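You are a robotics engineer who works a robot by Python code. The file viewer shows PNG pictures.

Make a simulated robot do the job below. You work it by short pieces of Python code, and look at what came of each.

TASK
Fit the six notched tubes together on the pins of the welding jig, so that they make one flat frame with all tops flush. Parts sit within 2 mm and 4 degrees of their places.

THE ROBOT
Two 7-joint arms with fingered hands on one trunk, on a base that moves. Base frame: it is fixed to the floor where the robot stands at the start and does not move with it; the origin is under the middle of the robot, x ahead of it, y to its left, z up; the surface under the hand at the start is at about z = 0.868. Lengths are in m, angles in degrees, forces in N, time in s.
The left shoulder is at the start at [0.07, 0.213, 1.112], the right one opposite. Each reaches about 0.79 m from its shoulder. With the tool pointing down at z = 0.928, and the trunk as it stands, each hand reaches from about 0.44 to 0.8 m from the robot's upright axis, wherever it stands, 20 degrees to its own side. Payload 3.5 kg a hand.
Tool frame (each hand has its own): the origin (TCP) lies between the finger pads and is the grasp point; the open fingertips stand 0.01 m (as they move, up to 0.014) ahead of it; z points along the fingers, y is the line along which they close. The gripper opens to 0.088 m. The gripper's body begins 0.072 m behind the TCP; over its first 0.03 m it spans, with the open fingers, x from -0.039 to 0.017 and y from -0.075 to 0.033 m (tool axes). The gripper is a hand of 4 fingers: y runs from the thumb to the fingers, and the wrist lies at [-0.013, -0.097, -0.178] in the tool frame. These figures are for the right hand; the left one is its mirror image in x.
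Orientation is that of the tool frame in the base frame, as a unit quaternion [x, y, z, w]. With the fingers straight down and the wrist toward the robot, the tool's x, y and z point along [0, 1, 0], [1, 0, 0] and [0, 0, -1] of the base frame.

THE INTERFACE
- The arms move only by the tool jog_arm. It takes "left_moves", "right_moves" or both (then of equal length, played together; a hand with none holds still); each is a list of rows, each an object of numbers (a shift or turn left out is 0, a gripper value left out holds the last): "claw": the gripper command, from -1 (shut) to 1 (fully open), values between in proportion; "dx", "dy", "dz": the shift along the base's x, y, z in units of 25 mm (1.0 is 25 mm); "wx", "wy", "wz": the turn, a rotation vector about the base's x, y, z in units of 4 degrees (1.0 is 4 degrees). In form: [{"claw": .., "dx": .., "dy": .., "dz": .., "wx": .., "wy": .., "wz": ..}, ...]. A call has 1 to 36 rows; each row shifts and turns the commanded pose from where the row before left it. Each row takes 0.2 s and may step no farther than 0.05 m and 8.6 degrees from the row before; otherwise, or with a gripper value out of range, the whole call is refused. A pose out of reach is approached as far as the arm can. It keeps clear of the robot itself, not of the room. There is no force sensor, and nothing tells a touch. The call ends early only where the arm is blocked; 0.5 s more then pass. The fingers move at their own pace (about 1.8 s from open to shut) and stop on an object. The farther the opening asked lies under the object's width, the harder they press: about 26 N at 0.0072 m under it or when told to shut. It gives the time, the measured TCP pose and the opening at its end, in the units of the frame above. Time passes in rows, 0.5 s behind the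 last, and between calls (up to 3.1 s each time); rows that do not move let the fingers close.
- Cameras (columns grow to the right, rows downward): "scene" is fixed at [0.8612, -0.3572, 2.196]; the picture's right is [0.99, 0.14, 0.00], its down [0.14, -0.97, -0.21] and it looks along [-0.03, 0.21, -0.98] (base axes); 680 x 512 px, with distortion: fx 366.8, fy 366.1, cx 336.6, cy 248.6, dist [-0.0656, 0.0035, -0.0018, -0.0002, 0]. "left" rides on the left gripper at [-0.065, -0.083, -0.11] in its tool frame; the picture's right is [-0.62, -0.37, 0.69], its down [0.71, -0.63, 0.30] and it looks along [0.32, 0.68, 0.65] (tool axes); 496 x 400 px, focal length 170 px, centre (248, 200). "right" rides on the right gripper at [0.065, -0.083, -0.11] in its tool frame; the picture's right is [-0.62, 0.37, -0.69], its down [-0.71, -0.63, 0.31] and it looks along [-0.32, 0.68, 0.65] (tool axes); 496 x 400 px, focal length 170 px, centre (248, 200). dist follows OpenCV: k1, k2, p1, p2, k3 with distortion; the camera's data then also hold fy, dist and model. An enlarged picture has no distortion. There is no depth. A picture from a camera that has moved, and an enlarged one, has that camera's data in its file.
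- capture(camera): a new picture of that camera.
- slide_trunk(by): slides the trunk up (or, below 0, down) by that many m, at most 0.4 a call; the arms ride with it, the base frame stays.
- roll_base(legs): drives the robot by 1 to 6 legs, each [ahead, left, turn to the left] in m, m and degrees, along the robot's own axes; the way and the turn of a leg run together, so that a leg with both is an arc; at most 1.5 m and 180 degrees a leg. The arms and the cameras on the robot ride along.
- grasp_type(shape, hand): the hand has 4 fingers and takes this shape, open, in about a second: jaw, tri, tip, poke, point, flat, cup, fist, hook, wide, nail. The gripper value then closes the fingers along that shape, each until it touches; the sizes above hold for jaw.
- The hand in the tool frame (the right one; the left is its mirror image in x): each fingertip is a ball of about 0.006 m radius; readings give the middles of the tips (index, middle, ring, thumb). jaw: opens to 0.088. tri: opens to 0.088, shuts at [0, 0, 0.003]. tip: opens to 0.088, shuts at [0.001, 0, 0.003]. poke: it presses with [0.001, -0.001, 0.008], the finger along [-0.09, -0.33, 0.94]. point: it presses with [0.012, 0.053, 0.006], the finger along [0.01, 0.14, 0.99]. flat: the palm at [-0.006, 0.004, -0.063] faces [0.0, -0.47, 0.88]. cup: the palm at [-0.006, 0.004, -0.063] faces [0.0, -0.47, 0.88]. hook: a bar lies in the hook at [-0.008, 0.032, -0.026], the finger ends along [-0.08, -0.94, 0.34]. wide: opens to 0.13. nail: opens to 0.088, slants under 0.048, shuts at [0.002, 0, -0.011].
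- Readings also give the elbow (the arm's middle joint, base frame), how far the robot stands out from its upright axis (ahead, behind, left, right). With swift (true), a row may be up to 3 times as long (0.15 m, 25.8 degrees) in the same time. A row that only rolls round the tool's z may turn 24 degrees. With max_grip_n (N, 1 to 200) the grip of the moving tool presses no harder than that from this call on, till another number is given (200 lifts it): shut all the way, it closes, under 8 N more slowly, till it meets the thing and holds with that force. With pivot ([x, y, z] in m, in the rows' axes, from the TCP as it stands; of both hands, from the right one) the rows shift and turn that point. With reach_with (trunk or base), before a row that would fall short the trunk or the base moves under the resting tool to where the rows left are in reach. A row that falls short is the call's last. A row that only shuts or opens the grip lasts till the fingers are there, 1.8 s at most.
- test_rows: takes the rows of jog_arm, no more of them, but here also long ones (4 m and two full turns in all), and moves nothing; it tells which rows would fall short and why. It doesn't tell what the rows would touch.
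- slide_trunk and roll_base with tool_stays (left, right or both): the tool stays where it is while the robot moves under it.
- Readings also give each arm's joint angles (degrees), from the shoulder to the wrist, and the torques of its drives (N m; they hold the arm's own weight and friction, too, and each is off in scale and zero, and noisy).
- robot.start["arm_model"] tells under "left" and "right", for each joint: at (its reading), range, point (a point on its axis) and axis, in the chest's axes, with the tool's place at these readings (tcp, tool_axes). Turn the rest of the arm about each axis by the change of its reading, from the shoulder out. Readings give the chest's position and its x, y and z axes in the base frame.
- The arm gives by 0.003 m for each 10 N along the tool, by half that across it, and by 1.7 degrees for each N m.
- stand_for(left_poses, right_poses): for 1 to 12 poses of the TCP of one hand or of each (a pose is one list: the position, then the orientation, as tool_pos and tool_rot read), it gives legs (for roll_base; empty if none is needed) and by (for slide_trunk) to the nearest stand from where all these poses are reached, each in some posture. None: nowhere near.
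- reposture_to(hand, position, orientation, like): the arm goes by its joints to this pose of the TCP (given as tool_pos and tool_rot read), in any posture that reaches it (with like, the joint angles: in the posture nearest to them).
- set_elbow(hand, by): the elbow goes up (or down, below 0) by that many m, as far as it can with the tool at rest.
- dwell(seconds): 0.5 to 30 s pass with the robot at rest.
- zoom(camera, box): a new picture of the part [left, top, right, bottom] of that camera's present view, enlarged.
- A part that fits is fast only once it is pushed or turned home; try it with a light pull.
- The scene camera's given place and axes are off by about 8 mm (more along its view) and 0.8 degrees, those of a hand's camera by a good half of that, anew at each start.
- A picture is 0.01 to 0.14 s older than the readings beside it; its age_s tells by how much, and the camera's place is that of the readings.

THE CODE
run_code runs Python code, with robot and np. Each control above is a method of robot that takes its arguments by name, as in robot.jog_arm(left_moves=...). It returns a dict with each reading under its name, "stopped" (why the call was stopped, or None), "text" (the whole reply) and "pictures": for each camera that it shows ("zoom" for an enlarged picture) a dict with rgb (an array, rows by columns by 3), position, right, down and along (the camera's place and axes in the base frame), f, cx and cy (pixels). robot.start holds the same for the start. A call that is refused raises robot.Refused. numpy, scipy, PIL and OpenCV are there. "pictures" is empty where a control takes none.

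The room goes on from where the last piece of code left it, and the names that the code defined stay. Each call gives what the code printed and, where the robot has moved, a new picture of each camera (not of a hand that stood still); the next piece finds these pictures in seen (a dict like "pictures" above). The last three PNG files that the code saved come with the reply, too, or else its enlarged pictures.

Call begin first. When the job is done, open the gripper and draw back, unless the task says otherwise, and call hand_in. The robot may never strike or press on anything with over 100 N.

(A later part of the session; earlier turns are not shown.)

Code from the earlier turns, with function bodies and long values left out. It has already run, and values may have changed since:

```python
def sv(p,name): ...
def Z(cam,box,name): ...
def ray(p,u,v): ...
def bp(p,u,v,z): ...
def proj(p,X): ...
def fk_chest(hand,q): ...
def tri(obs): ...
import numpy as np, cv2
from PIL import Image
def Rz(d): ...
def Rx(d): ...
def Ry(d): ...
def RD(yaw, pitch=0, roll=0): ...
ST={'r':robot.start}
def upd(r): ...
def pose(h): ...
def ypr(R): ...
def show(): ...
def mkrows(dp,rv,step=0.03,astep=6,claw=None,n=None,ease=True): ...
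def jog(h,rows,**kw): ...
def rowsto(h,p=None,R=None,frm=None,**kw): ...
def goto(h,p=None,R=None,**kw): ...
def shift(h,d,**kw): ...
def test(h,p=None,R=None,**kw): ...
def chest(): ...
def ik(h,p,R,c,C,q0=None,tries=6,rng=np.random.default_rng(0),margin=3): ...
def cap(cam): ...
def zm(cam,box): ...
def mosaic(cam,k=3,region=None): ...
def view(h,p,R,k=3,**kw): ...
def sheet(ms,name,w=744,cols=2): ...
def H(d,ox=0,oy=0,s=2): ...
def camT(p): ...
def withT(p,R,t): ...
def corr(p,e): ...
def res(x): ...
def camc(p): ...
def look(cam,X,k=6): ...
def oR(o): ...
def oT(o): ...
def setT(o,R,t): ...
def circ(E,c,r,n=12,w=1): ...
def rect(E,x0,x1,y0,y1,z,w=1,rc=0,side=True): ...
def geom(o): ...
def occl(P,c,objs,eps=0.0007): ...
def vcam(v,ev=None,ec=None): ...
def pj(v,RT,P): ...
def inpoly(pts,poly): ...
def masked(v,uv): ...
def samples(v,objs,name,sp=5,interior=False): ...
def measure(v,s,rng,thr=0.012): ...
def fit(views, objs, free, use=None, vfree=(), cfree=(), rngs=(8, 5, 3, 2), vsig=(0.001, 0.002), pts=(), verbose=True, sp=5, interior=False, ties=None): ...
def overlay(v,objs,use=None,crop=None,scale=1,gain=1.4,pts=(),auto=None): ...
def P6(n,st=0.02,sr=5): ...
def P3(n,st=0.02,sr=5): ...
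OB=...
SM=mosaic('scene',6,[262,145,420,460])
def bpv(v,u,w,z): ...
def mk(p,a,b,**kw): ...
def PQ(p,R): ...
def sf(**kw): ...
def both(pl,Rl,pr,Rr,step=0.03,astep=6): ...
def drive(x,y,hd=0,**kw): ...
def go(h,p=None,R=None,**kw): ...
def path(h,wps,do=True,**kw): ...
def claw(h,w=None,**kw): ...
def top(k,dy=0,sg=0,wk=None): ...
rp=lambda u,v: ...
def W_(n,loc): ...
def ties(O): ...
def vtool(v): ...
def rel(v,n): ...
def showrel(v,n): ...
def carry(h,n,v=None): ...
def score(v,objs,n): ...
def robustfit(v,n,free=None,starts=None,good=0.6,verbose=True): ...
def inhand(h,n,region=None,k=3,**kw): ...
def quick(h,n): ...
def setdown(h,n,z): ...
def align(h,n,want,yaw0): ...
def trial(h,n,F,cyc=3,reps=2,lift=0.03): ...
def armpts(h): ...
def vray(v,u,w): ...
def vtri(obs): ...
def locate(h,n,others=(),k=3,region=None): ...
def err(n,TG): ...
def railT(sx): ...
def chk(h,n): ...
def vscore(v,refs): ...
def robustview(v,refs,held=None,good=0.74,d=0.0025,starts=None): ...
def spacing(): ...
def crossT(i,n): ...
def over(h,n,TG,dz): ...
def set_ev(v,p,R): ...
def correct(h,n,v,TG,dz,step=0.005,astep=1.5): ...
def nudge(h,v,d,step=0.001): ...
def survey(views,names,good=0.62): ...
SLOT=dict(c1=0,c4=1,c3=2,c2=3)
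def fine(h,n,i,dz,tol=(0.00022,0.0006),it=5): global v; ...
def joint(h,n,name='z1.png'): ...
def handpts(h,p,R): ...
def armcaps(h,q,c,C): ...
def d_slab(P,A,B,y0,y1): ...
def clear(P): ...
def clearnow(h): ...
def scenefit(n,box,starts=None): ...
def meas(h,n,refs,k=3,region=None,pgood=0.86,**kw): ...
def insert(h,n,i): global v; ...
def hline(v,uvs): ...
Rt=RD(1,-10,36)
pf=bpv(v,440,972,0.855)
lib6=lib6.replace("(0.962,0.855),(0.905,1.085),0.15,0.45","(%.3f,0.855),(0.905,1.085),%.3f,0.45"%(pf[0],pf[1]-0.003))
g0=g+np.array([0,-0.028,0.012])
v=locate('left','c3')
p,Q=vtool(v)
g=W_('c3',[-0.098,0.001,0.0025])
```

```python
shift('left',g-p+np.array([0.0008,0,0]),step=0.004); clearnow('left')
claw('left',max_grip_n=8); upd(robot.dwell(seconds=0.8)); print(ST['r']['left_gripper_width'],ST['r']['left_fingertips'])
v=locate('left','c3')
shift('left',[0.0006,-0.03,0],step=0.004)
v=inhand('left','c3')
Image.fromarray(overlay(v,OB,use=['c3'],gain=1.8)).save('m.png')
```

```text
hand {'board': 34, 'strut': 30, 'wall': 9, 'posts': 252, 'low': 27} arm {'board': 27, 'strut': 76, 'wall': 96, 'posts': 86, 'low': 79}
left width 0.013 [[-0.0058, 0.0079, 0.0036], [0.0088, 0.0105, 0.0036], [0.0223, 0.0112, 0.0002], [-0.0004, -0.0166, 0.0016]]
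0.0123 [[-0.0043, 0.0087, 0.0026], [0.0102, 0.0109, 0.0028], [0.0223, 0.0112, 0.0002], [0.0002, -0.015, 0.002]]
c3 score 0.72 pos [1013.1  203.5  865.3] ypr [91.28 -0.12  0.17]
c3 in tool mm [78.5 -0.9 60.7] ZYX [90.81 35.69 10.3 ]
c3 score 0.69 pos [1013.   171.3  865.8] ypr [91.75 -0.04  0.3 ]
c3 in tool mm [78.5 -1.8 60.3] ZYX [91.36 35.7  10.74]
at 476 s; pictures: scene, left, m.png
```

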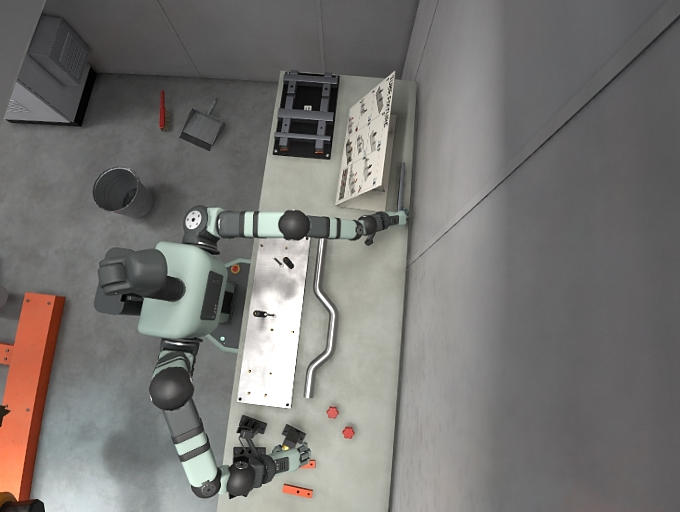

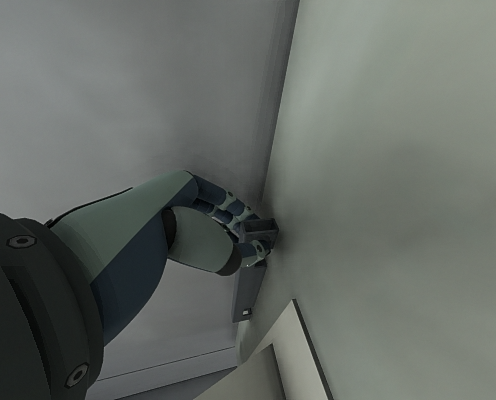

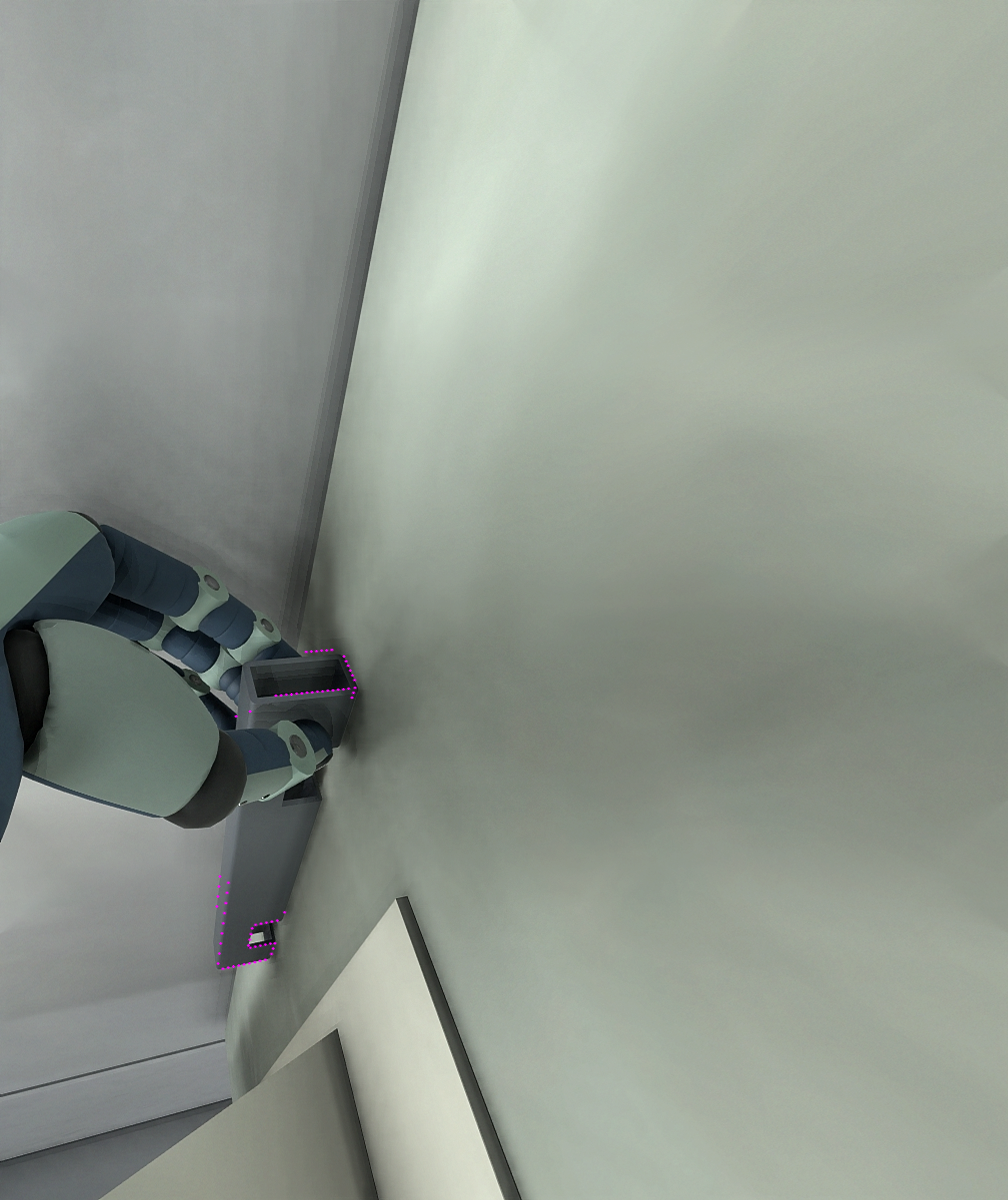

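```python
p,R=pose('left')
t=test('left',p+[0.0,-0.12,0]); assert 'fall short' not in t,t
shift('left',[0.0,-0.12,0],step=0.008); clearnow('left'); print(ST['r']['left_gripper_width'])
p,R=pose('left')
t=test('left',p+[-0.008,-0.14,0]); assert 'fall short' not in t,t
shift('left',[-0.008,-0.14,0],step=0.008); clearnow('left'); print(ST['r']['left_gripper_width'])
claw('left',0.02); claw('left',0.034)
shift('left',[-0.001,-0.03,0.03],step=0.006); shift('left',[-0.01,-0.005,0.04],step=0.012); show()
OB['c3'].update(x=1.005,y=-0.088,yaw=90)
s=scenefit('c3',[365,215,420,290],starts=[(0,0,0),(0,.003,0),(0,-.003,0),(.003,0,0),(-.003,0,0),(0,.006,0),(0,-.006,0)])
Image.fromarray(overlay(s,OB,use=['c3'])).save('m.png')
```

```text
hand {'board': 165, 'strut': 172, 'wall': 15, 'posts': 193, 'low': 27} arm {'board': 166, 'strut': 227, 'wall': 103, 'posts': 72, 'low': 79}
0.0128
hand {'board': 279, 'strut': 314, 'wall': 26, 'posts': 209, 'low': 28} arm {'board': 301, 'strut': 369, 'wall': 115, 'posts': 49, 'low': 79}
0.0122
left width 0.0199 [[-0.0058, 0.0159, 0.003], [0.0108, 0.0152, 0.0034], [0.0237, 0.0163, -0.0001], [-0.0001, -0.0184, 0.0036]]
left width 0.032 [[-0.0046, 0.0222, 0.003], [0.0083, 0.0232, 0.0037], [0.0241, 0.0233, 0.0009], [-0.0002, -0.0234, 0.0031]]
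left [ 0.9978 -0.2226  0.9406] ypr [ 0.62 -9.67 35.92] w 0.0321 q [111. -17.  35.  51.  66.   3. -29.] elb [ 0.66 -0.22  1.19]
right [ 0.7665 -0.7099  1.1186] ypr [10.55 -0.09  0.07] w 0.0551 q [160.  -4. -61. 105. -63. -26. -15.] elb [ 0.51 -0.55  1.38]
base [0.3221, -0.3324, 0.4] chest [0.3266, -0.3335, 1.1096] trunk [-0.676, 0.164] t 490.5 stopped None
c3 score 0.75 pos [1004.8  -89.3  865.5] ypr [91.42  0.    0.  ]
at 491 s; pictures: scene, left, m.png
```

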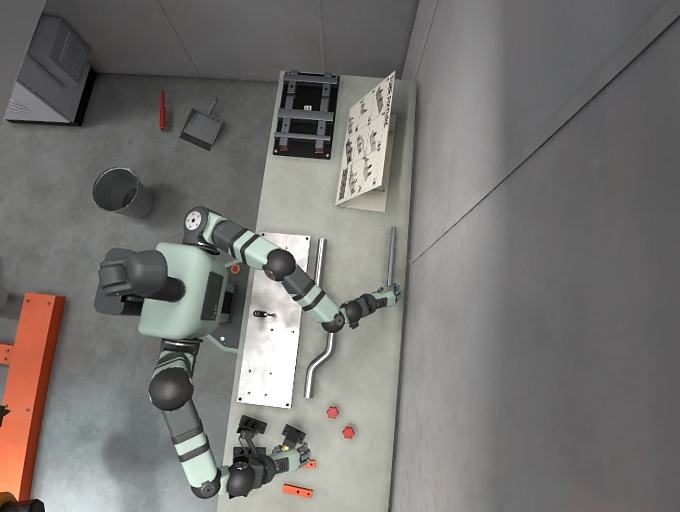

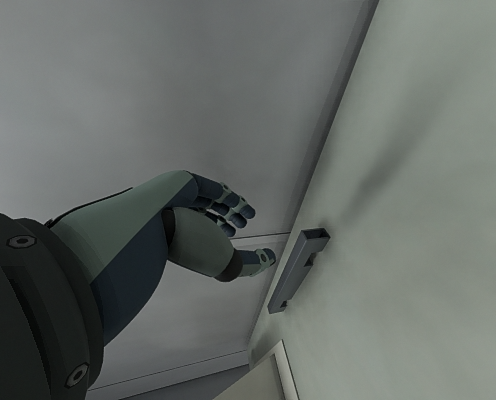

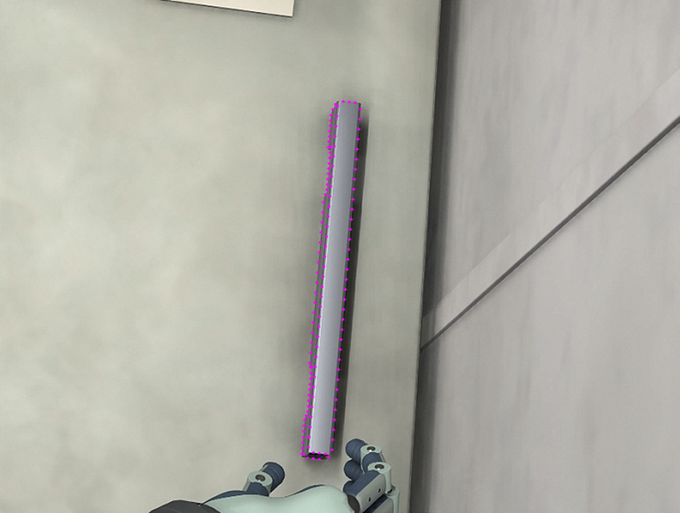

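```python
yw=OB['c3']['yaw']-91.5; g=W_('c3',[-0.0025,0,0])
go('left',[0.985,-0.14,0.95],RD(yw),step=0.015,astep=5); clearnow('left')
path('left',[([g[0]-0.003,g[1],0.935],RD(yw)),([g[0],g[1],0.905],RD(yw))],step=0.012); clearnow('left'); show()
v=locate('left','c3')
v=align('left','c3',[0.0025,-0.0008,0.006],91.5)
v=align('left','c3',[0.0025,-0.001,0.0],91.5); clearnow('left')
claw('left',max_grip_n=13); upd(robot.dwell(seconds=0.8)); v=quick('left','c3')
shift('left',[0,0,0.015],step=0.003); v=quick('left','c3')
shift('left',[-0.005,0,0.015],step=0.003); v=inhand('left','c3',good=0.86); print(ST['r']['left_fingertips'])
Image.fromarray(overlay(v,OB,use=['c3'])).save('m.png')
```

```text
hand {'board': 161, 'strut': 238, 'wall': 43, 'posts': 209, 'low': 154} arm {'board': 161, 'strut': 237, 'wall': 115, 'posts': 126, 'low': 190}
hand {'board': 117, 'strut': 193, 'wall': 21, 'posts': 221, 'low': 109} arm {'board': 110, 'strut': 186, 'wall': 92, 'posts': 120, 'low': 146}
left [ 1.0046 -0.0931  0.9043] ypr [0.16 0.08 0.24] w 0.0321 q [113.  24.  44.  66.  37.  -6. -40.] elb [ 0.66 -0.01  1.2 ]
right [ 0.7667 -0.7096  1.1191] ypr [10.55 -0.09  0.07] w 0.0551 q [160.  -4. -61. 106. -63. -26. -16.] elb [ 0.51 -0.54  1.38]
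base [0.3221, -0.3324, 0.4] chest [0.3278, -0.3315, 1.1145] trunk [-0.676, 0.164] t 495.0 stopped None
c3 score 0.96 pos [1004.4  -88.7  865.6] ypr [91.32  0.01 -0.12]
c3 in tool mm [ 3.8 -0.4 38.5] ZYX [91.33  0.33 -0.27]
score 0.98 t 497.9 w 0.0321 c3 in tool mm [ 3.3 -2.3  7.5] ZYX [91.45  0.15 -0.06]
score 0.97 t 498.7 w 0.0321 c3 in tool mm [ 2.  -0.4 -1.7] ZYX [91.38  0.2  -0.22]
hand {'board': 117, 'strut': 191, 'wall': 21, 'posts': 219, 'low': 69} arm {'board': 109, 'strut': 184, 'wall': 92, 'posts': 111, 'low': 105}
left width 0.0121 [[-0.0048, 0.0108, 0.003], [0.0099, 0.0107, 0.0033], [0.0228, 0.0093, 0.0012], [0.0009, -0.0135, 0.002]]
score 0.98 t 501.0 w 0.0107 c3 in tool mm [ 2.1 -0.5 -1.8] ZYX [93.28  0.22 -0.23]
score 0.92 t 502.6 w 0.0104 c3 in tool mm [ 2.2 -0.2 -1.6] ZYX [96.41 -1.3  -0.03]
c3 score 0.91 pos [999.  -89.8 896.5] ypr [94.8  -1.17  0.79]
c3 in tool mm [ 2.3 -0.3 -1.7] ZYX [94.82 -0.91  0.75]
[[-0.0048, 0.0118, 0.0032], [0.0099, 0.0107, 0.0033], [0.0218, 0.0092, -0.0001], [0.0005, -0.0122, 0.0025]]
at 504 s; pictures: scene, left, m.png
```

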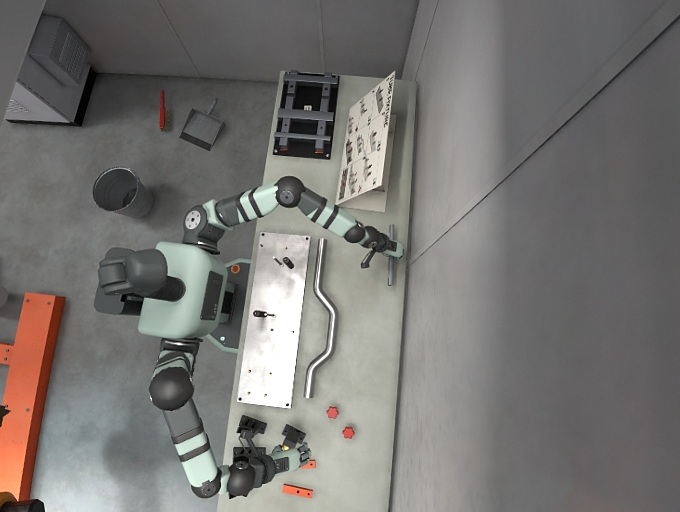

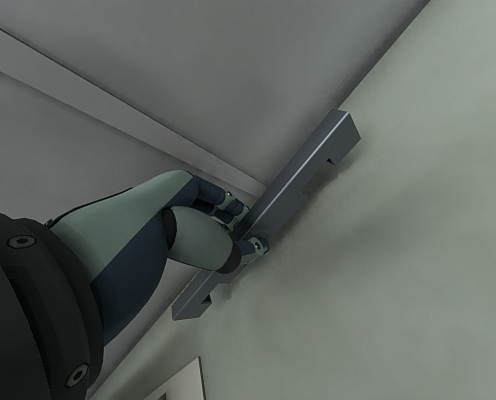

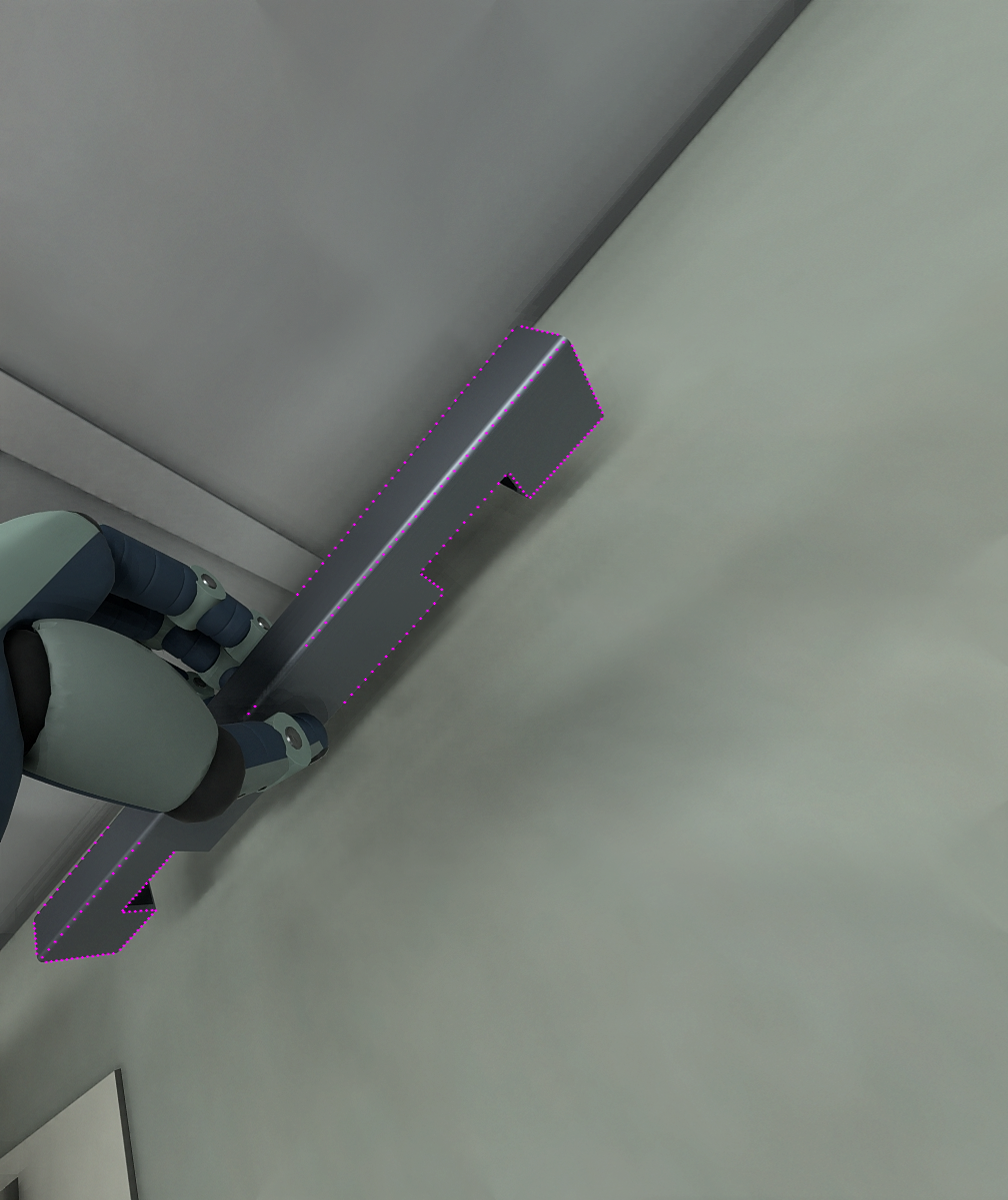

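```python
go('left',[0.97,-0.10,0.935],None,step=0.008); chk('left','c3')
go('left',[0.86,-0.125,0.975],RD(-2),step=0.012); chk('left','c3'); clearnow('left')
drive(0.22,-0.30); chk('left','c3'); clearnow('left')
drive(0.21,0.03); chk('left','c3'); clearnow('left')
drive(0.125,0.34); v=chk('left','c3'); show()
go('left',[0.615,0.52,0.96],RD(-47),astep=3,step=0.01); chk('left','c3')
OB['c3']['yaw']=2
p,R=over('left','c3',crossT(2,'c3'),0.052); go('left',p,R,astep=3,step=0.01); chk('left','c3')
REF=['jig','r1','r2','c1','c4','c2']
v=meas('left','c3',REF,good=0.66); err('c3',crossT(2,'c3'))
Image.fromarray(overlay(v,OB)).save('m.png'); show()
```

```text
score 0.92 t 506.6 w 0.011 c3 in tool mm [ 2.4 -0.3 -1.6] ZYX [94.78 -0.94  0.63]
score 0.94 t 509.0 w 0.0109 c3 in tool mm [ 2.5 -0.4 -1.5] ZYX [94.73 -1.02  0.43]
hand {'board': 157, 'strut': 235, 'wall': 165, 'posts': 104, 'low': 179} arm {'board': 173, 'strut': 244, 'wall': 238, 'posts': 127, 'low': 198}
base [0.2228, -0.2993, -0.0] None
score 0.92 t 510.8 w 0.0109 c3 in tool mm [ 2.5 -0.5 -1.4] ZYX [94.68 -0.99  0.4 ]
hand {'board': 142, 'strut': 238, 'wall': 265, 'posts': 33, 'low': 179} arm {'board': 205, 'strut': 270, 'wall': 338, 'posts': 85, 'low': 199}
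base [0.2064, 0.0315, 0.2] None
score 0.87 t 513.5 w 0.0109 c3 in tool mm [ 2.4 -0.4 -1.3] ZYX [94.73 -1.05  0.22]
hand {'board': 51, 'strut': 120, 'wall': 264, 'posts': 319, 'low': 178} arm {'board': 160, 'strut': 181, 'wall': 338, 'posts': 382, 'low': 197}
base [0.1321, 0.3413, 0.1] None
score 0.94 t 516.1 w 0.0089 c3 in tool mm [ 2.1 -0.8 -1.1] ZYX [95.2  -1.86 -1.85]
left [0.6683 0.5417 0.9745] ypr [-2.91 -0.58 -0.39] w 0.0089 q [136.  40.  47. 112.  51.   6. -25.] elb [0.38 0.72 1.27]
right [ 0.569  -0.0411  1.1204] ypr [ 9.98 -0.07 -0.09] w 0.0551 q [160.  -4. -61. 106. -63. -26. -16.] elb [0.32 0.12 1.38]
base [0.1321, 0.3413, 0.1] chest [0.1311, 0.3398, 1.1128] trunk [-0.676, 0.164] t 516.1 stopped None
score 0.78 t 519.5 w 0.0094 c3 in tool mm [ 2.7 -0.7 -1.1] ZYX [93.54 -0.71 -1.48]
score 0.89 t 523.1 w 0.0087 c3 in tool mm [ 2.9 -0.6 -1.1] ZYX [96.23 -1.09 -1.18]
view scores [0.65, 0.65, 0.65, 0.65, 0.42, 0.65, 0.65, 0.65, 0.42, 0.33, 0.65] ev [ 0.5 -0.4 -0.5 -2.   1.9  0.1]
part score 0.89 c3 in tool mm [ 2.8 -0.6 -1. ] ZYX [96.32 -1.23 -0.87]
c3 err in jig axes mm [ 0.25  1.81 53.43] yaw,pitch,roll [ 2.42 -0.67  0.55]
left [0.5989 0.5104 0.9401] ypr [-91.73   1.25  -0.71] w 0.0087 q [ 131.   42.   40.  101.   28.  -44. -109.] elb [0.39 0.74 1.25]
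right [ 0.5711 -0.042   1.1198] ypr [9.98 0.   0.  ] w 0.0551 q [160.  -4. -61. 106. -63. -26. -16.] elb [0.32 0.12 1.38]
base [0.1321, 0.3414, 0.1] chest [0.1334, 0.3395, 1.1136] trunk [-0.676, 0.164] t 523.1 stopped None
at 523 s; pictures: scene, right, left, m.png
```

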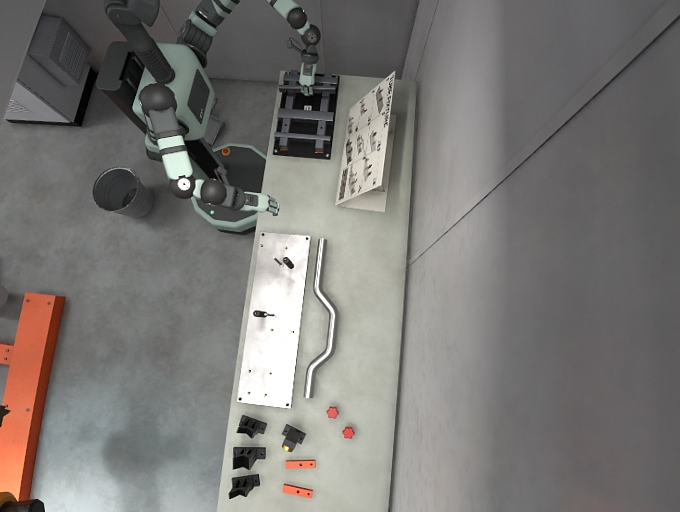

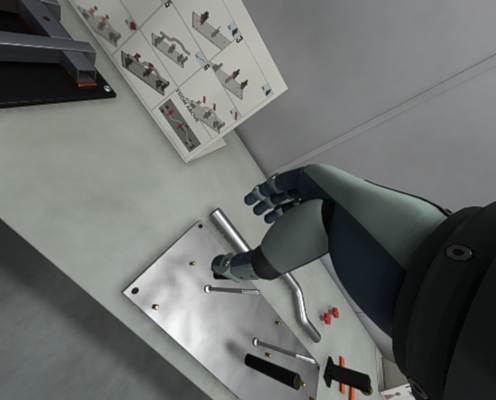

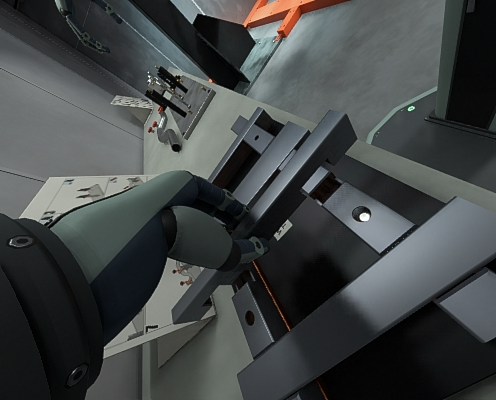

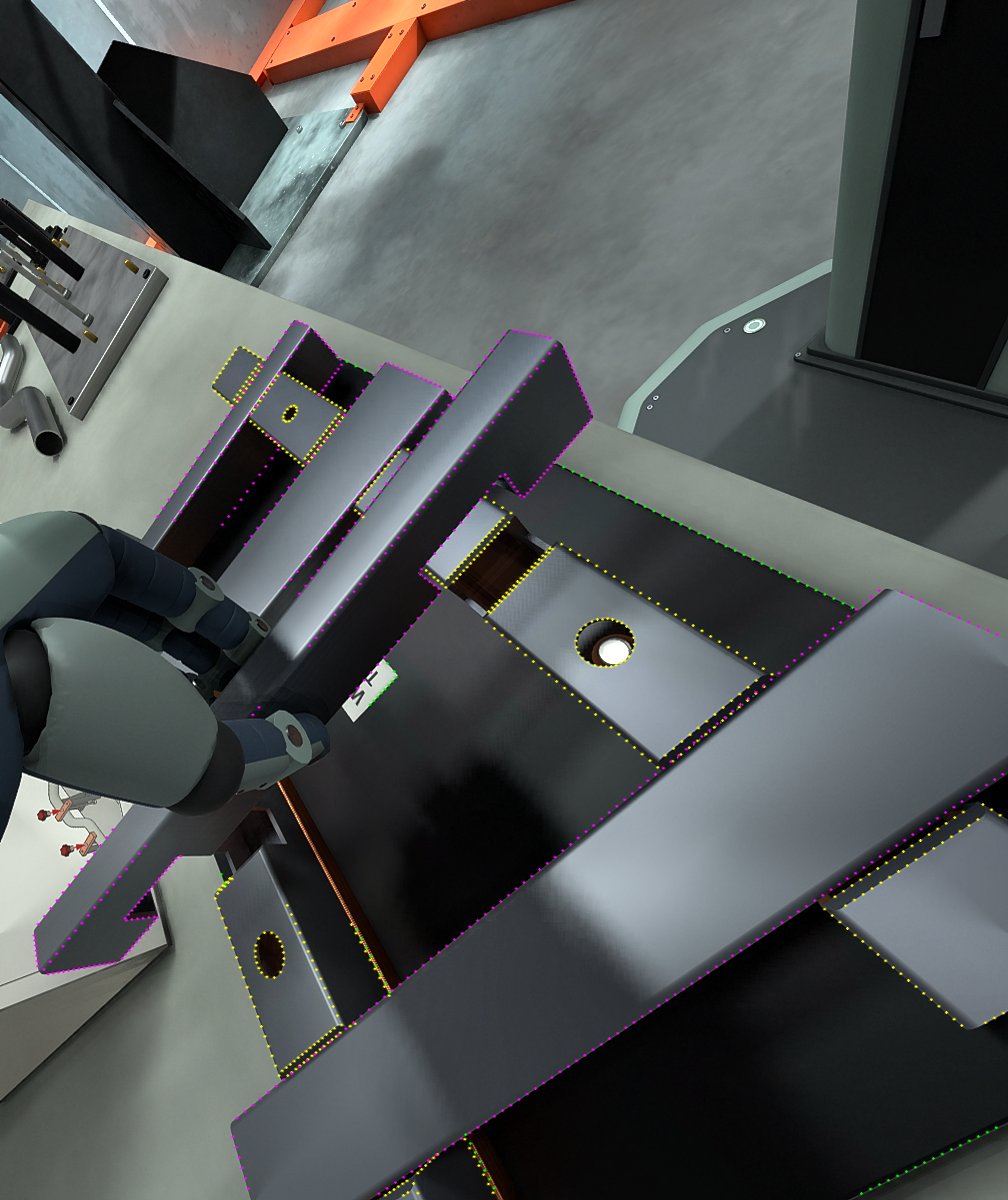

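```python
setT(OB['c2'],*crossT(3,'c2'))
v['use']=REF; fit([v],OB,P3('c2',0.001,0.5),vfree=[0],rngs=(3,2),vsig=(0.003,0.006)); carry('left','c3',v); print(vscore(v,REF)); err('c2',crossT(3,'c2')); err('c3',crossT(2,'c3'))
ok=insert('left','c3',2); print(ok); joint('left','c3')
```

```text
v0:jig n67 0.03 v0:r1 n361 0.26 v0:r2 n105 0.14 v0:c1 n56 0.15 v0:c4 n37 0.36 v0:c2 n178 0.17
c2.x=599.1+-0.1; c2.y=589.2+-0.0; c2.yaw=2.15+-0.02
0.7628930491467688
c2 err in jig axes mm [ 0.3  -0.33  0.  ] yaw,pitch,roll [-0.  0.  0.]
c3 err in jig axes mm [ 0.22  1.85 53.46] yaw,pitch,roll [ 2.42 -0.71  0.54]
move mm [ -0.18  -1.75 -19.42] deg [-0.58  0.67 -2.43]
view scores [0.78] ev [ 0.2  0.4  0.1  1.3  1.  -0.6]
part score 0.89 c3 in tool mm [ 2.8 -0.5 -0.9] ZYX [95.83 -0.95 -0.55]
c3 err in jig axes mm [-0.68 -0.15 32.3 ] yaw,pitch,roll [-0.12  0.34  0.19]
move mm [  0.68   0.17 -13.82] deg [-0.17 -0.35  0.12]
view scores [0.78] ev [ 1.5  0.1 -0.8  2.8  1.3  1. ]
part score 0.89 c3 in tool mm [ 2.4 -0.5 -1.1] ZYX [96.5  -1.04  0.05]
c3 err in jig axes mm [ 0.41  0.26 18.85] yaw,pitch,roll [ 0.51 -0.15  0.92]
move mm [-0.22 -0.15 -0.34] deg [-0.55  0.07 -0.31]
view scores [0.8] ev [ 1.7  0.3 -0.9  0.6  1.2  1. ]
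part score 0.88 c3 in tool mm [ 2.  -1.  -0.8] ZYX [96.41 -1.22 -0.75]
c3 err in jig axes mm [ 0.32  0.88 18.86] yaw,pitch,roll [-0.05 -0.28 -0.67]
move mm [-0.16 -0.48 -0.36] deg [0.4  0.18 0.03]
view scores [0.79] ev [ 0.7  1.5 -0.3 -0.3  0.7 -0. ]
part score 0.90 c3 in tool mm [ 2.2 -0.8 -0.7] ZYX [95.92 -1.48 -0.39]
c3 err in jig axes mm [ 0.17  0.37 19.05] yaw,pitch,roll [-0.56 -0.45  0.19]
move mm [-0.09 -0.22 -0.54] deg [-0.12  0.27  0.34]
view scores [0.79] ev [ 0.6  1.4 -0.4 -0.3  0.6  0.7]
part score 0.91 c3 in tool mm [ 2.4 -0.8 -0.7] ZYX [95.92 -1.11 -0.4 ]
c3 err in jig axes mm [ 0.39  0.44 18.74] yaw,pitch,roll [-0.09  0.45  0.09]
move mm [-0.2  -0.25 -0.26] deg [-0.04 -0.27  0.05]
view scores [0.78] ev [ 0.8  1.  -1.2  0.5 -0.6  0.9]
part score 0.88 c3 in tool mm [ 2.3 -0.7 -0.6] ZYX [96.12 -0.95 -0.3 ]
c3 err in jig axes mm [-0.05 -0.03 17.84] yaw,pitch,roll [0.2  0.2  0.21]
view scores [0.78] ev [ 0.2 -0.1 -0.5 -0.2  0.8  0.4]
part score 0.87 c3 in tool mm [ 2.3 -0.8 -0.7] ZYX [96.02 -0.88 -0.37]
c3 err in jig axes mm [ 0.33 -0.35 11.52] yaw,pitch,roll [0.06 0.3  0.15]
view scores [0.79] ev [ 0.8 -0.  -1.1  0.5  2.   0.7]
part score 0.78 c3 in tool mm [ 2.2 -0.8 -0.9] ZYX [95.67 -1.13 -1.2 ]
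c3 err in jig axes mm [ 0.22  0.   -0.08] yaw,pitch,roll [-0.27  0.03 -0.71]
True
at 533 s; pictures: scene, left, z1.png
```

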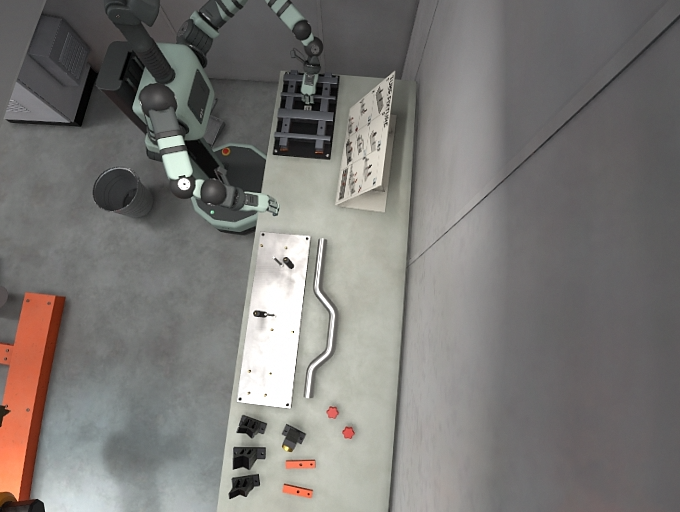

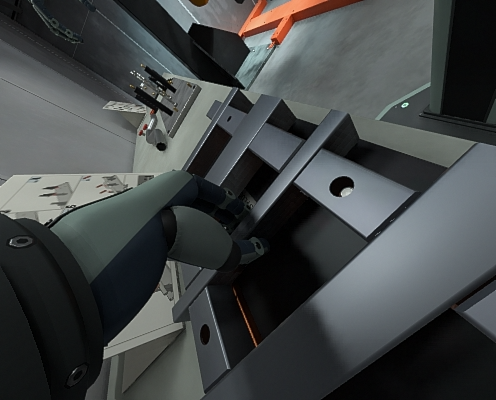

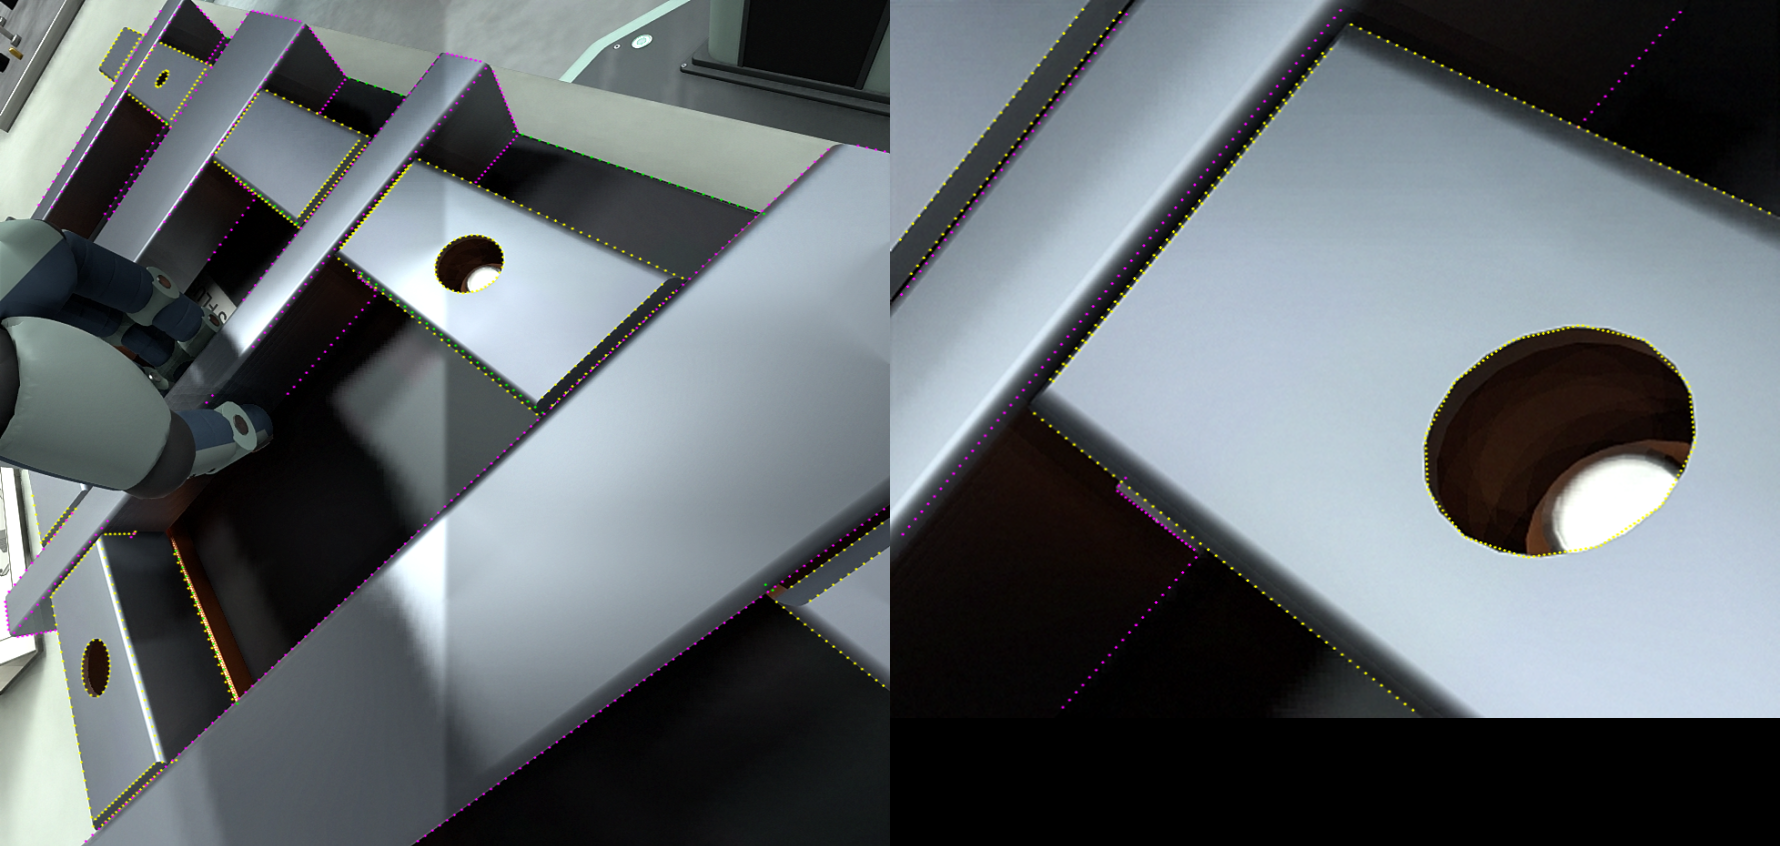

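```python
shift('left',[0,0,-0.0006]); claw('left',0.032); shift('left',[0,0,0.05],step=0.01)
setT(OB['c3'],*crossT(2,'c3'))
ALL=['r1','r2','c1','c4','c3','c2']
SV=[]
for p,R in [([0.62,0.56,1.0],RD(-60)),([0.60,0.55,1.02],RD(0)),([0.58,0.42,1.0],RD(10))]:
    w=view('left',p,R)
    if w: robustview(w,['jig']+ALL,good=0.62,d=0.0015); SV.append(w)
drive(-0.02,0.25)
for p,R in [([0.50,0.50,0.98],RD(0,-25,0)),([0.47,0.47,0.955],RD(0,-45,0))]:
    w=view('left',p,R)
    if w: robustview(w,['jig']+ALL,good=0.62,d=0.0015); SV.append(w); clearnow('left')
fr={}
for n in ALL: fr.update(P6(n,0.002,1))
fit(SV,OB,fr,vfree=range(len(SV)),rngs=(3,2,1.5),vsig=(0.003,0.006),sp=6,verbose=False)
err('r1',railT(-1));err('r2',railT(1))
for n in ALL[2:]: err(n,crossT(SLOT[n],n))
for n in ALL: L=OB[n]['L']/2; print(n,'top z at ends mm',[round(float(W_(n,[s_*L,0,0.015])[2]-OB['jig']['z'])*1e3,2) for s_ in (-1,1)])
Image.fromarray(np.clip(SV[-1]['rgb']*1.6,0,255).astype(np.uint8)).save('m.png'); show()
```

```text
left width 0.0316 [[-0.005, 0.0223, 0.0027], [0.0091, 0.022, 0.0025], [0.0224, 0.0216, 0.0], [0.0003, -0.0223, 0.0023]]
[0.6207 0.5607 1.0005] [-60.2  -0.3  -0.2]
view scores [0.73] ev [-0.7  1.1  0.1  1.   0.2 -0.2]
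[0.5999 0.5474 1.0197] [0.   0.32 0.  ]
view scores [0.72] ev [-1.   0.2  0.9  0.5  2.2 -1.6]
[0.5792 0.422  1.0016] [10.3   0.03  0.57]
view scores [0.72] ev [-1.4  0.4 -0.3 -0.9  0.8 -0.4]
base [-0.0221, 0.2467, -0.0] None
[0.4986 0.4969 0.9799] [  0.   -25.16   0.  ]
view scores [0.73] ev [-0.4 -0.5  1.3  0.3  0.  -0.7]
hand {'board': 282, 'strut': 379, 'wall': 521, 'posts': 611, 'low': 158} arm {'board': 405, 'strut': 483, 'wall': 627, 'posts': 667, 'low': 180}
[0.4703 0.473  0.9563] [ -0.19 -44.82  -0.19]
view scores [0.7] ev [-0.7 -0.2  1.6 -1.2 -0.5 -0.5]
hand {'board': 306, 'strut': 425, 'wall': 560, 'posts': 606, 'low': 98} arm {'board': 424, 'strut': 538, 'wall': 680, 'posts': 663, 'low': 64}
r1 err in jig axes mm [ 0.23  0.46 -0.34] yaw,pitch,roll [-0.11 -0.02 -0.15]
r2 err in jig axes mm [ 0.38  0.46 -0.47] yaw,pitch,roll [-0.13  0.   -0.11]
c1 err in jig axes mm [-0.45  0.35 -0.13] yaw,pitch,roll [-0.01  0.01 -0.02]
c4 err in jig axes mm [ 0.24  0.14 -0.14] yaw,pitch,roll [-0.09  0.01  0.02]
c3 err in jig axes mm [ 0.22  0.02 -0.17] yaw,pitch,roll [-0.26  0.01 -0.12]
c2 err in jig axes mm [ 0.2  -0.35 -0.2 ] yaw,pitch,roll [ 0.    0.03 -0.12]
r1 top z at ends mm [29.59, 29.73]
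r2 top z at ends mm [29.54, 29.53]
c1 top z at ends mm [29.47, 29.41]
c4 top z at ends mm [29.47, 29.44]
c3 top z at ends mm [29.46, 29.41]
c2 top z at ends mm [29.47, 29.37]
left [0.4703 0.473  0.9563] ypr [ -0.19 -44.82  -0.19] w 0.0317 q [  82.   64.   52.  141.  -80.   56. -149.] elb [0.2  0.71 1.07]
right [ 0.418  -0.1337  1.1192] ypr [9.98 0.   0.  ] w 0.0551 q [160.  -4. -61. 105. -63. -26. -15.] elb [0.16 0.03 1.38]
base [-0.022, 0.2468, -0.0] chest [-0.019, 0.2479, 1.1113] trunk [-0.676, 0.164] t 549.2 stopped None
at 549 s; pictures: scene, right, left, m.png
```

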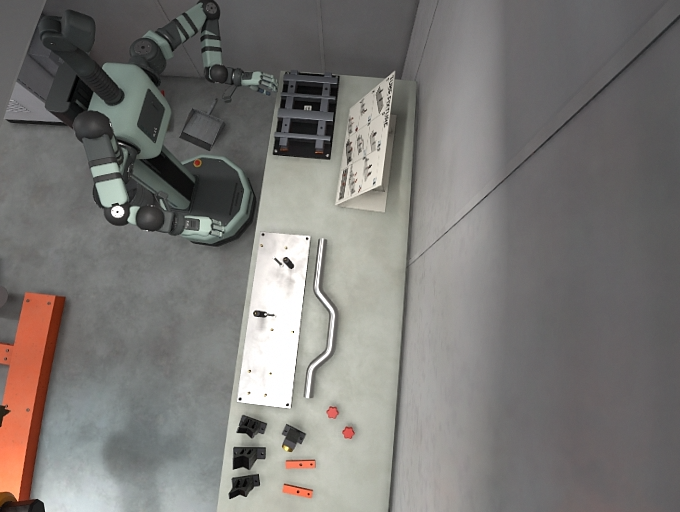

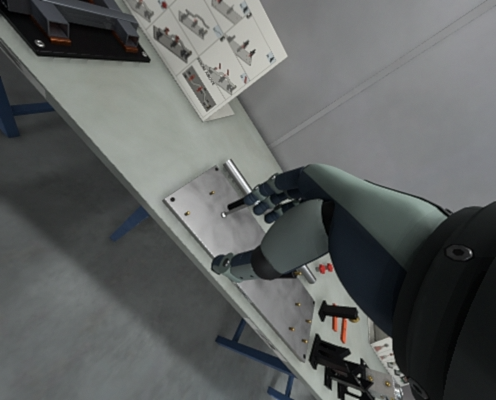

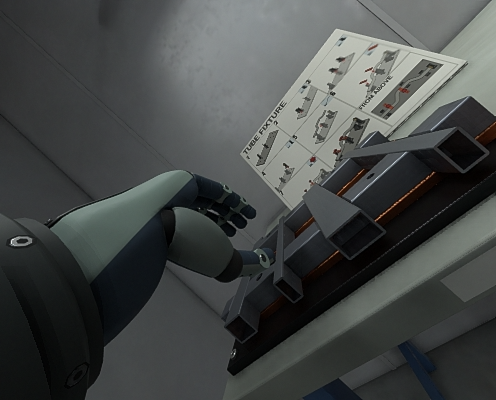

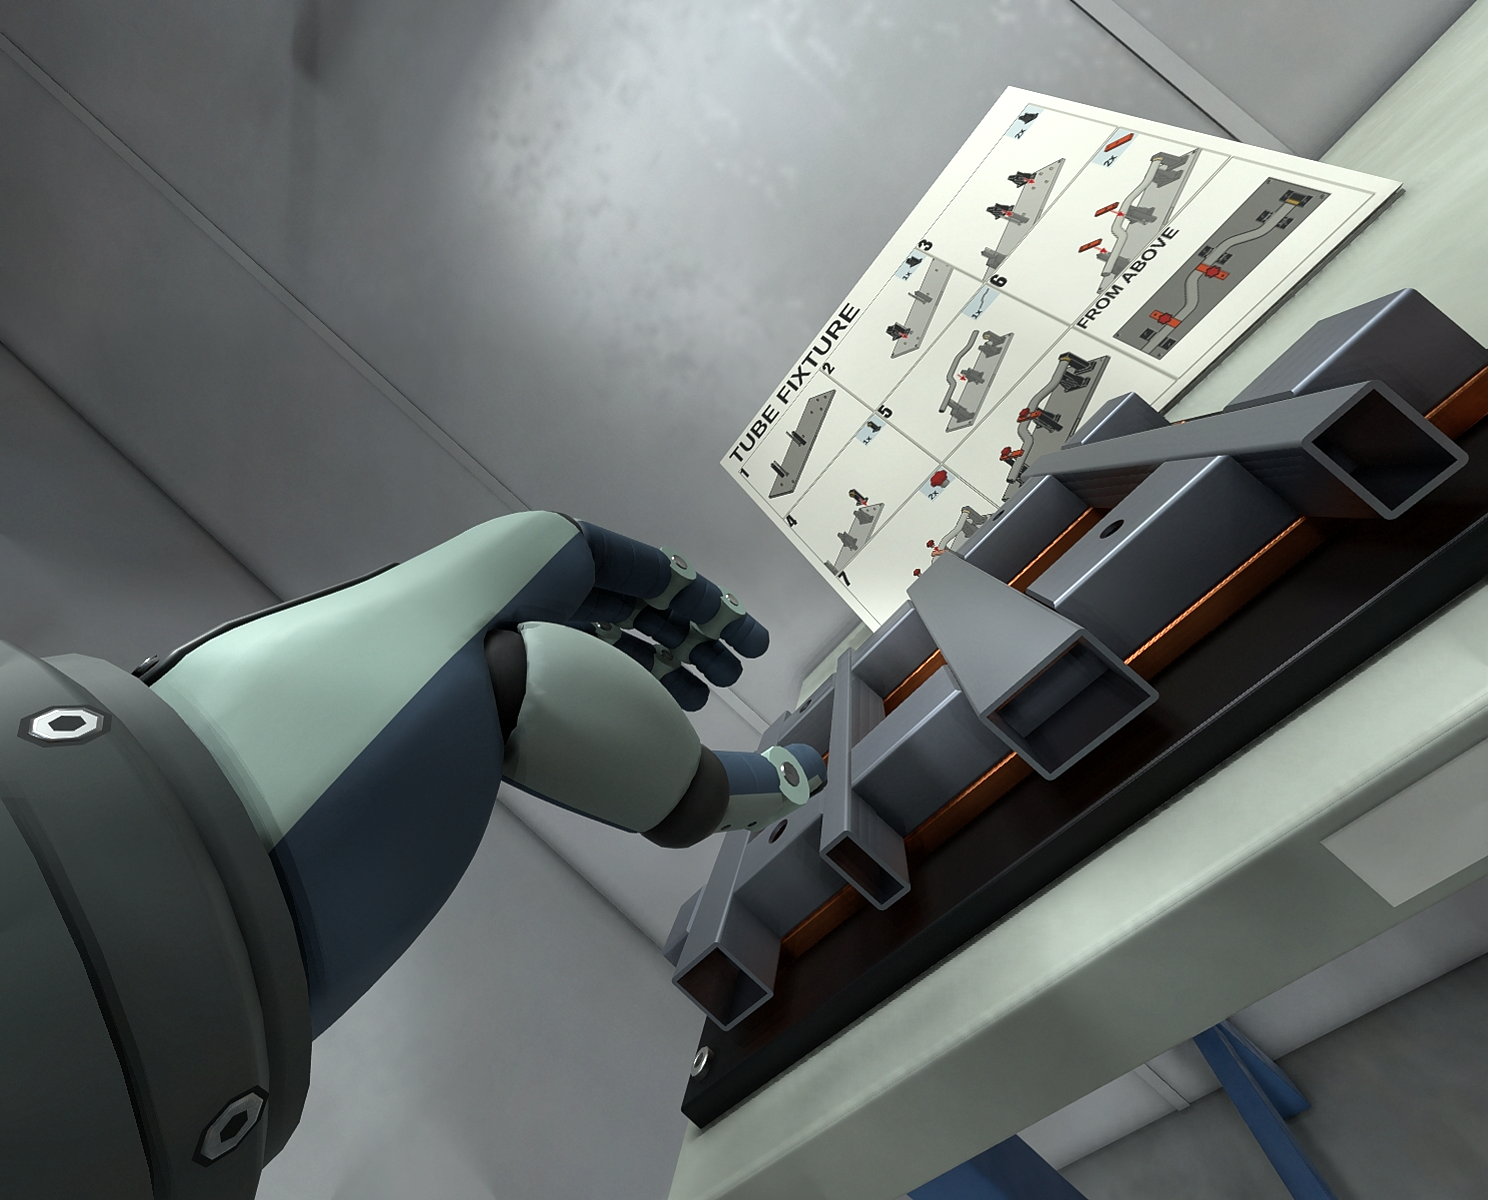

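```python
go('left',[0.47,0.47,1.08],RD(0,-25,0),step=0.02)
drive(-0.03,0.02)
upd(robot.jog_arm(left_moves=[dict(claw=1.0)],right_moves=[dict(claw=1.0)])); upd(robot.dwell(seconds=2.0)); show()
now=cap('scene'); st=robot.start['pictures']['scene']
a0=st['rgb'].astype(float); a1=now['rgb'].astype(float); a1*=a0[:,430:].mean()/a1[:,430:].mean()
df=np.clip(np.abs(cv2.GaussianBlur(a0,(0,0),0.8)-cv2.GaussianBlur(a1,(0,0),0.8))*3,0,255).astype(np.uint8)
sheet([st['rgb'][:,:440],now['rgb'][:,:440],df[:,:440]],'z1.png',w=620,cols=3)
zf=zm('scene',[250,66,365,166]); Image.fromarray(np.clip(zf['rgb']*1.4,0,255).astype(np.uint8)).save('z2.png')
```

```text
Traceback (most recent call last):
  File "code90", line 2, in <module>
    go('left',[0.47,0.47,1.08],RD(0,-25,0),step=0.02)
    ~~^^^^^^^^^^^^^^^^^^^^^^^^^^^^^^^^^^^^^^^^^^^^^^^
RuntimeError: left hand would fall short: row 3, 4 (row 3: joint 4 at its end (1 is at the shoulder); short by 0.014 m and 2.0 degrees; another posture of the arm reaches the last pose; with reach_with the robot looks for a place from which the rows are in reach)
left fingertips at the last pose, as now bent (base frame): [[0.492, 0.465, 1.085], [0.492, 0.479, 1.086], [0.491, 0.493, 1.088], [0.451, 0.47, 1.067]]
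at 549 s; pictures: scene
```

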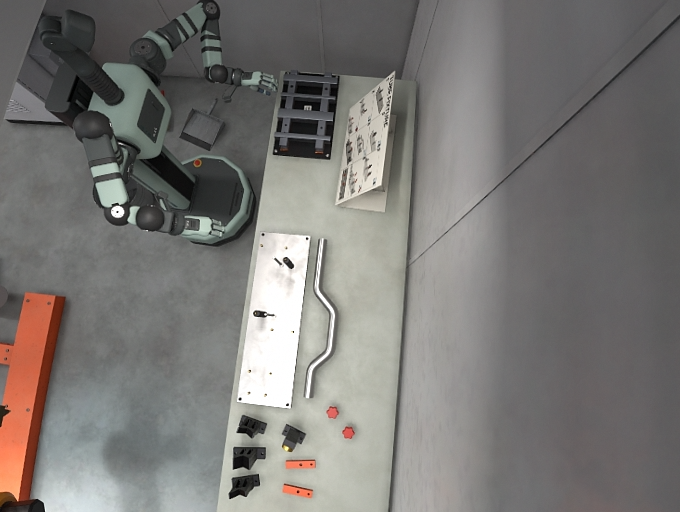

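```python
upd(robot.slide_trunk(by=0.13))
drive(-0.04,0.02)
upd(robot.jog_arm(left_moves=[dict(claw=1.0)],right_moves=[dict(claw=1.0)])); upd(robot.dwell(seconds=2.0)); show()
now=cap('scene'); st=robot.start['pictures']['scene']
a0=st['rgb'].astype(float); a1=now['rgb'].astype(float); a1*=a0[:,430:].mean()/a1[:,430:].mean()
df=np.clip(np.abs(cv2.GaussianBlur(a0,(0,0),0.8)-cv2.GaussianBlur(a1,(0,0),0.8))*3,0,255).astype(np.uint8)
sheet([st['rgb'][:,:440],now['rgb'][:,:440],df[:,:440]],'z1.png',w=620,cols=3)
zf=zm('scene',[250,62,365,166]); Image.fromarray(np.clip(zf['rgb']*1.4,0,255).astype(np.uint8)).save('z2.png')
```

```text
base [-0.0399, 0.0244, -0.6] None
left [0.4532 0.2494 1.0874] ypr [ -0.23 -44.9   -0.08] w 0.0874 q [  81.   64.   53.  141.  -80.   56. -149.] elb [0.18 0.49 1.2 ]
right [ 0.3983 -0.3578  1.2496] ypr [ 9.66 -0.16 -0.01] w 0.0875 q [160.  -4. -61. 106. -63. -26. -16.] elb [ 0.14 -0.19  1.52]
base [-0.0399, 0.0244, -0.6] chest [-0.0384, 0.0237, 1.2428] trunk [-0.806, 0.034] t 557.0 stopped None
at 557 s; pictures: scene, right, left, z1.png, z2.png
```

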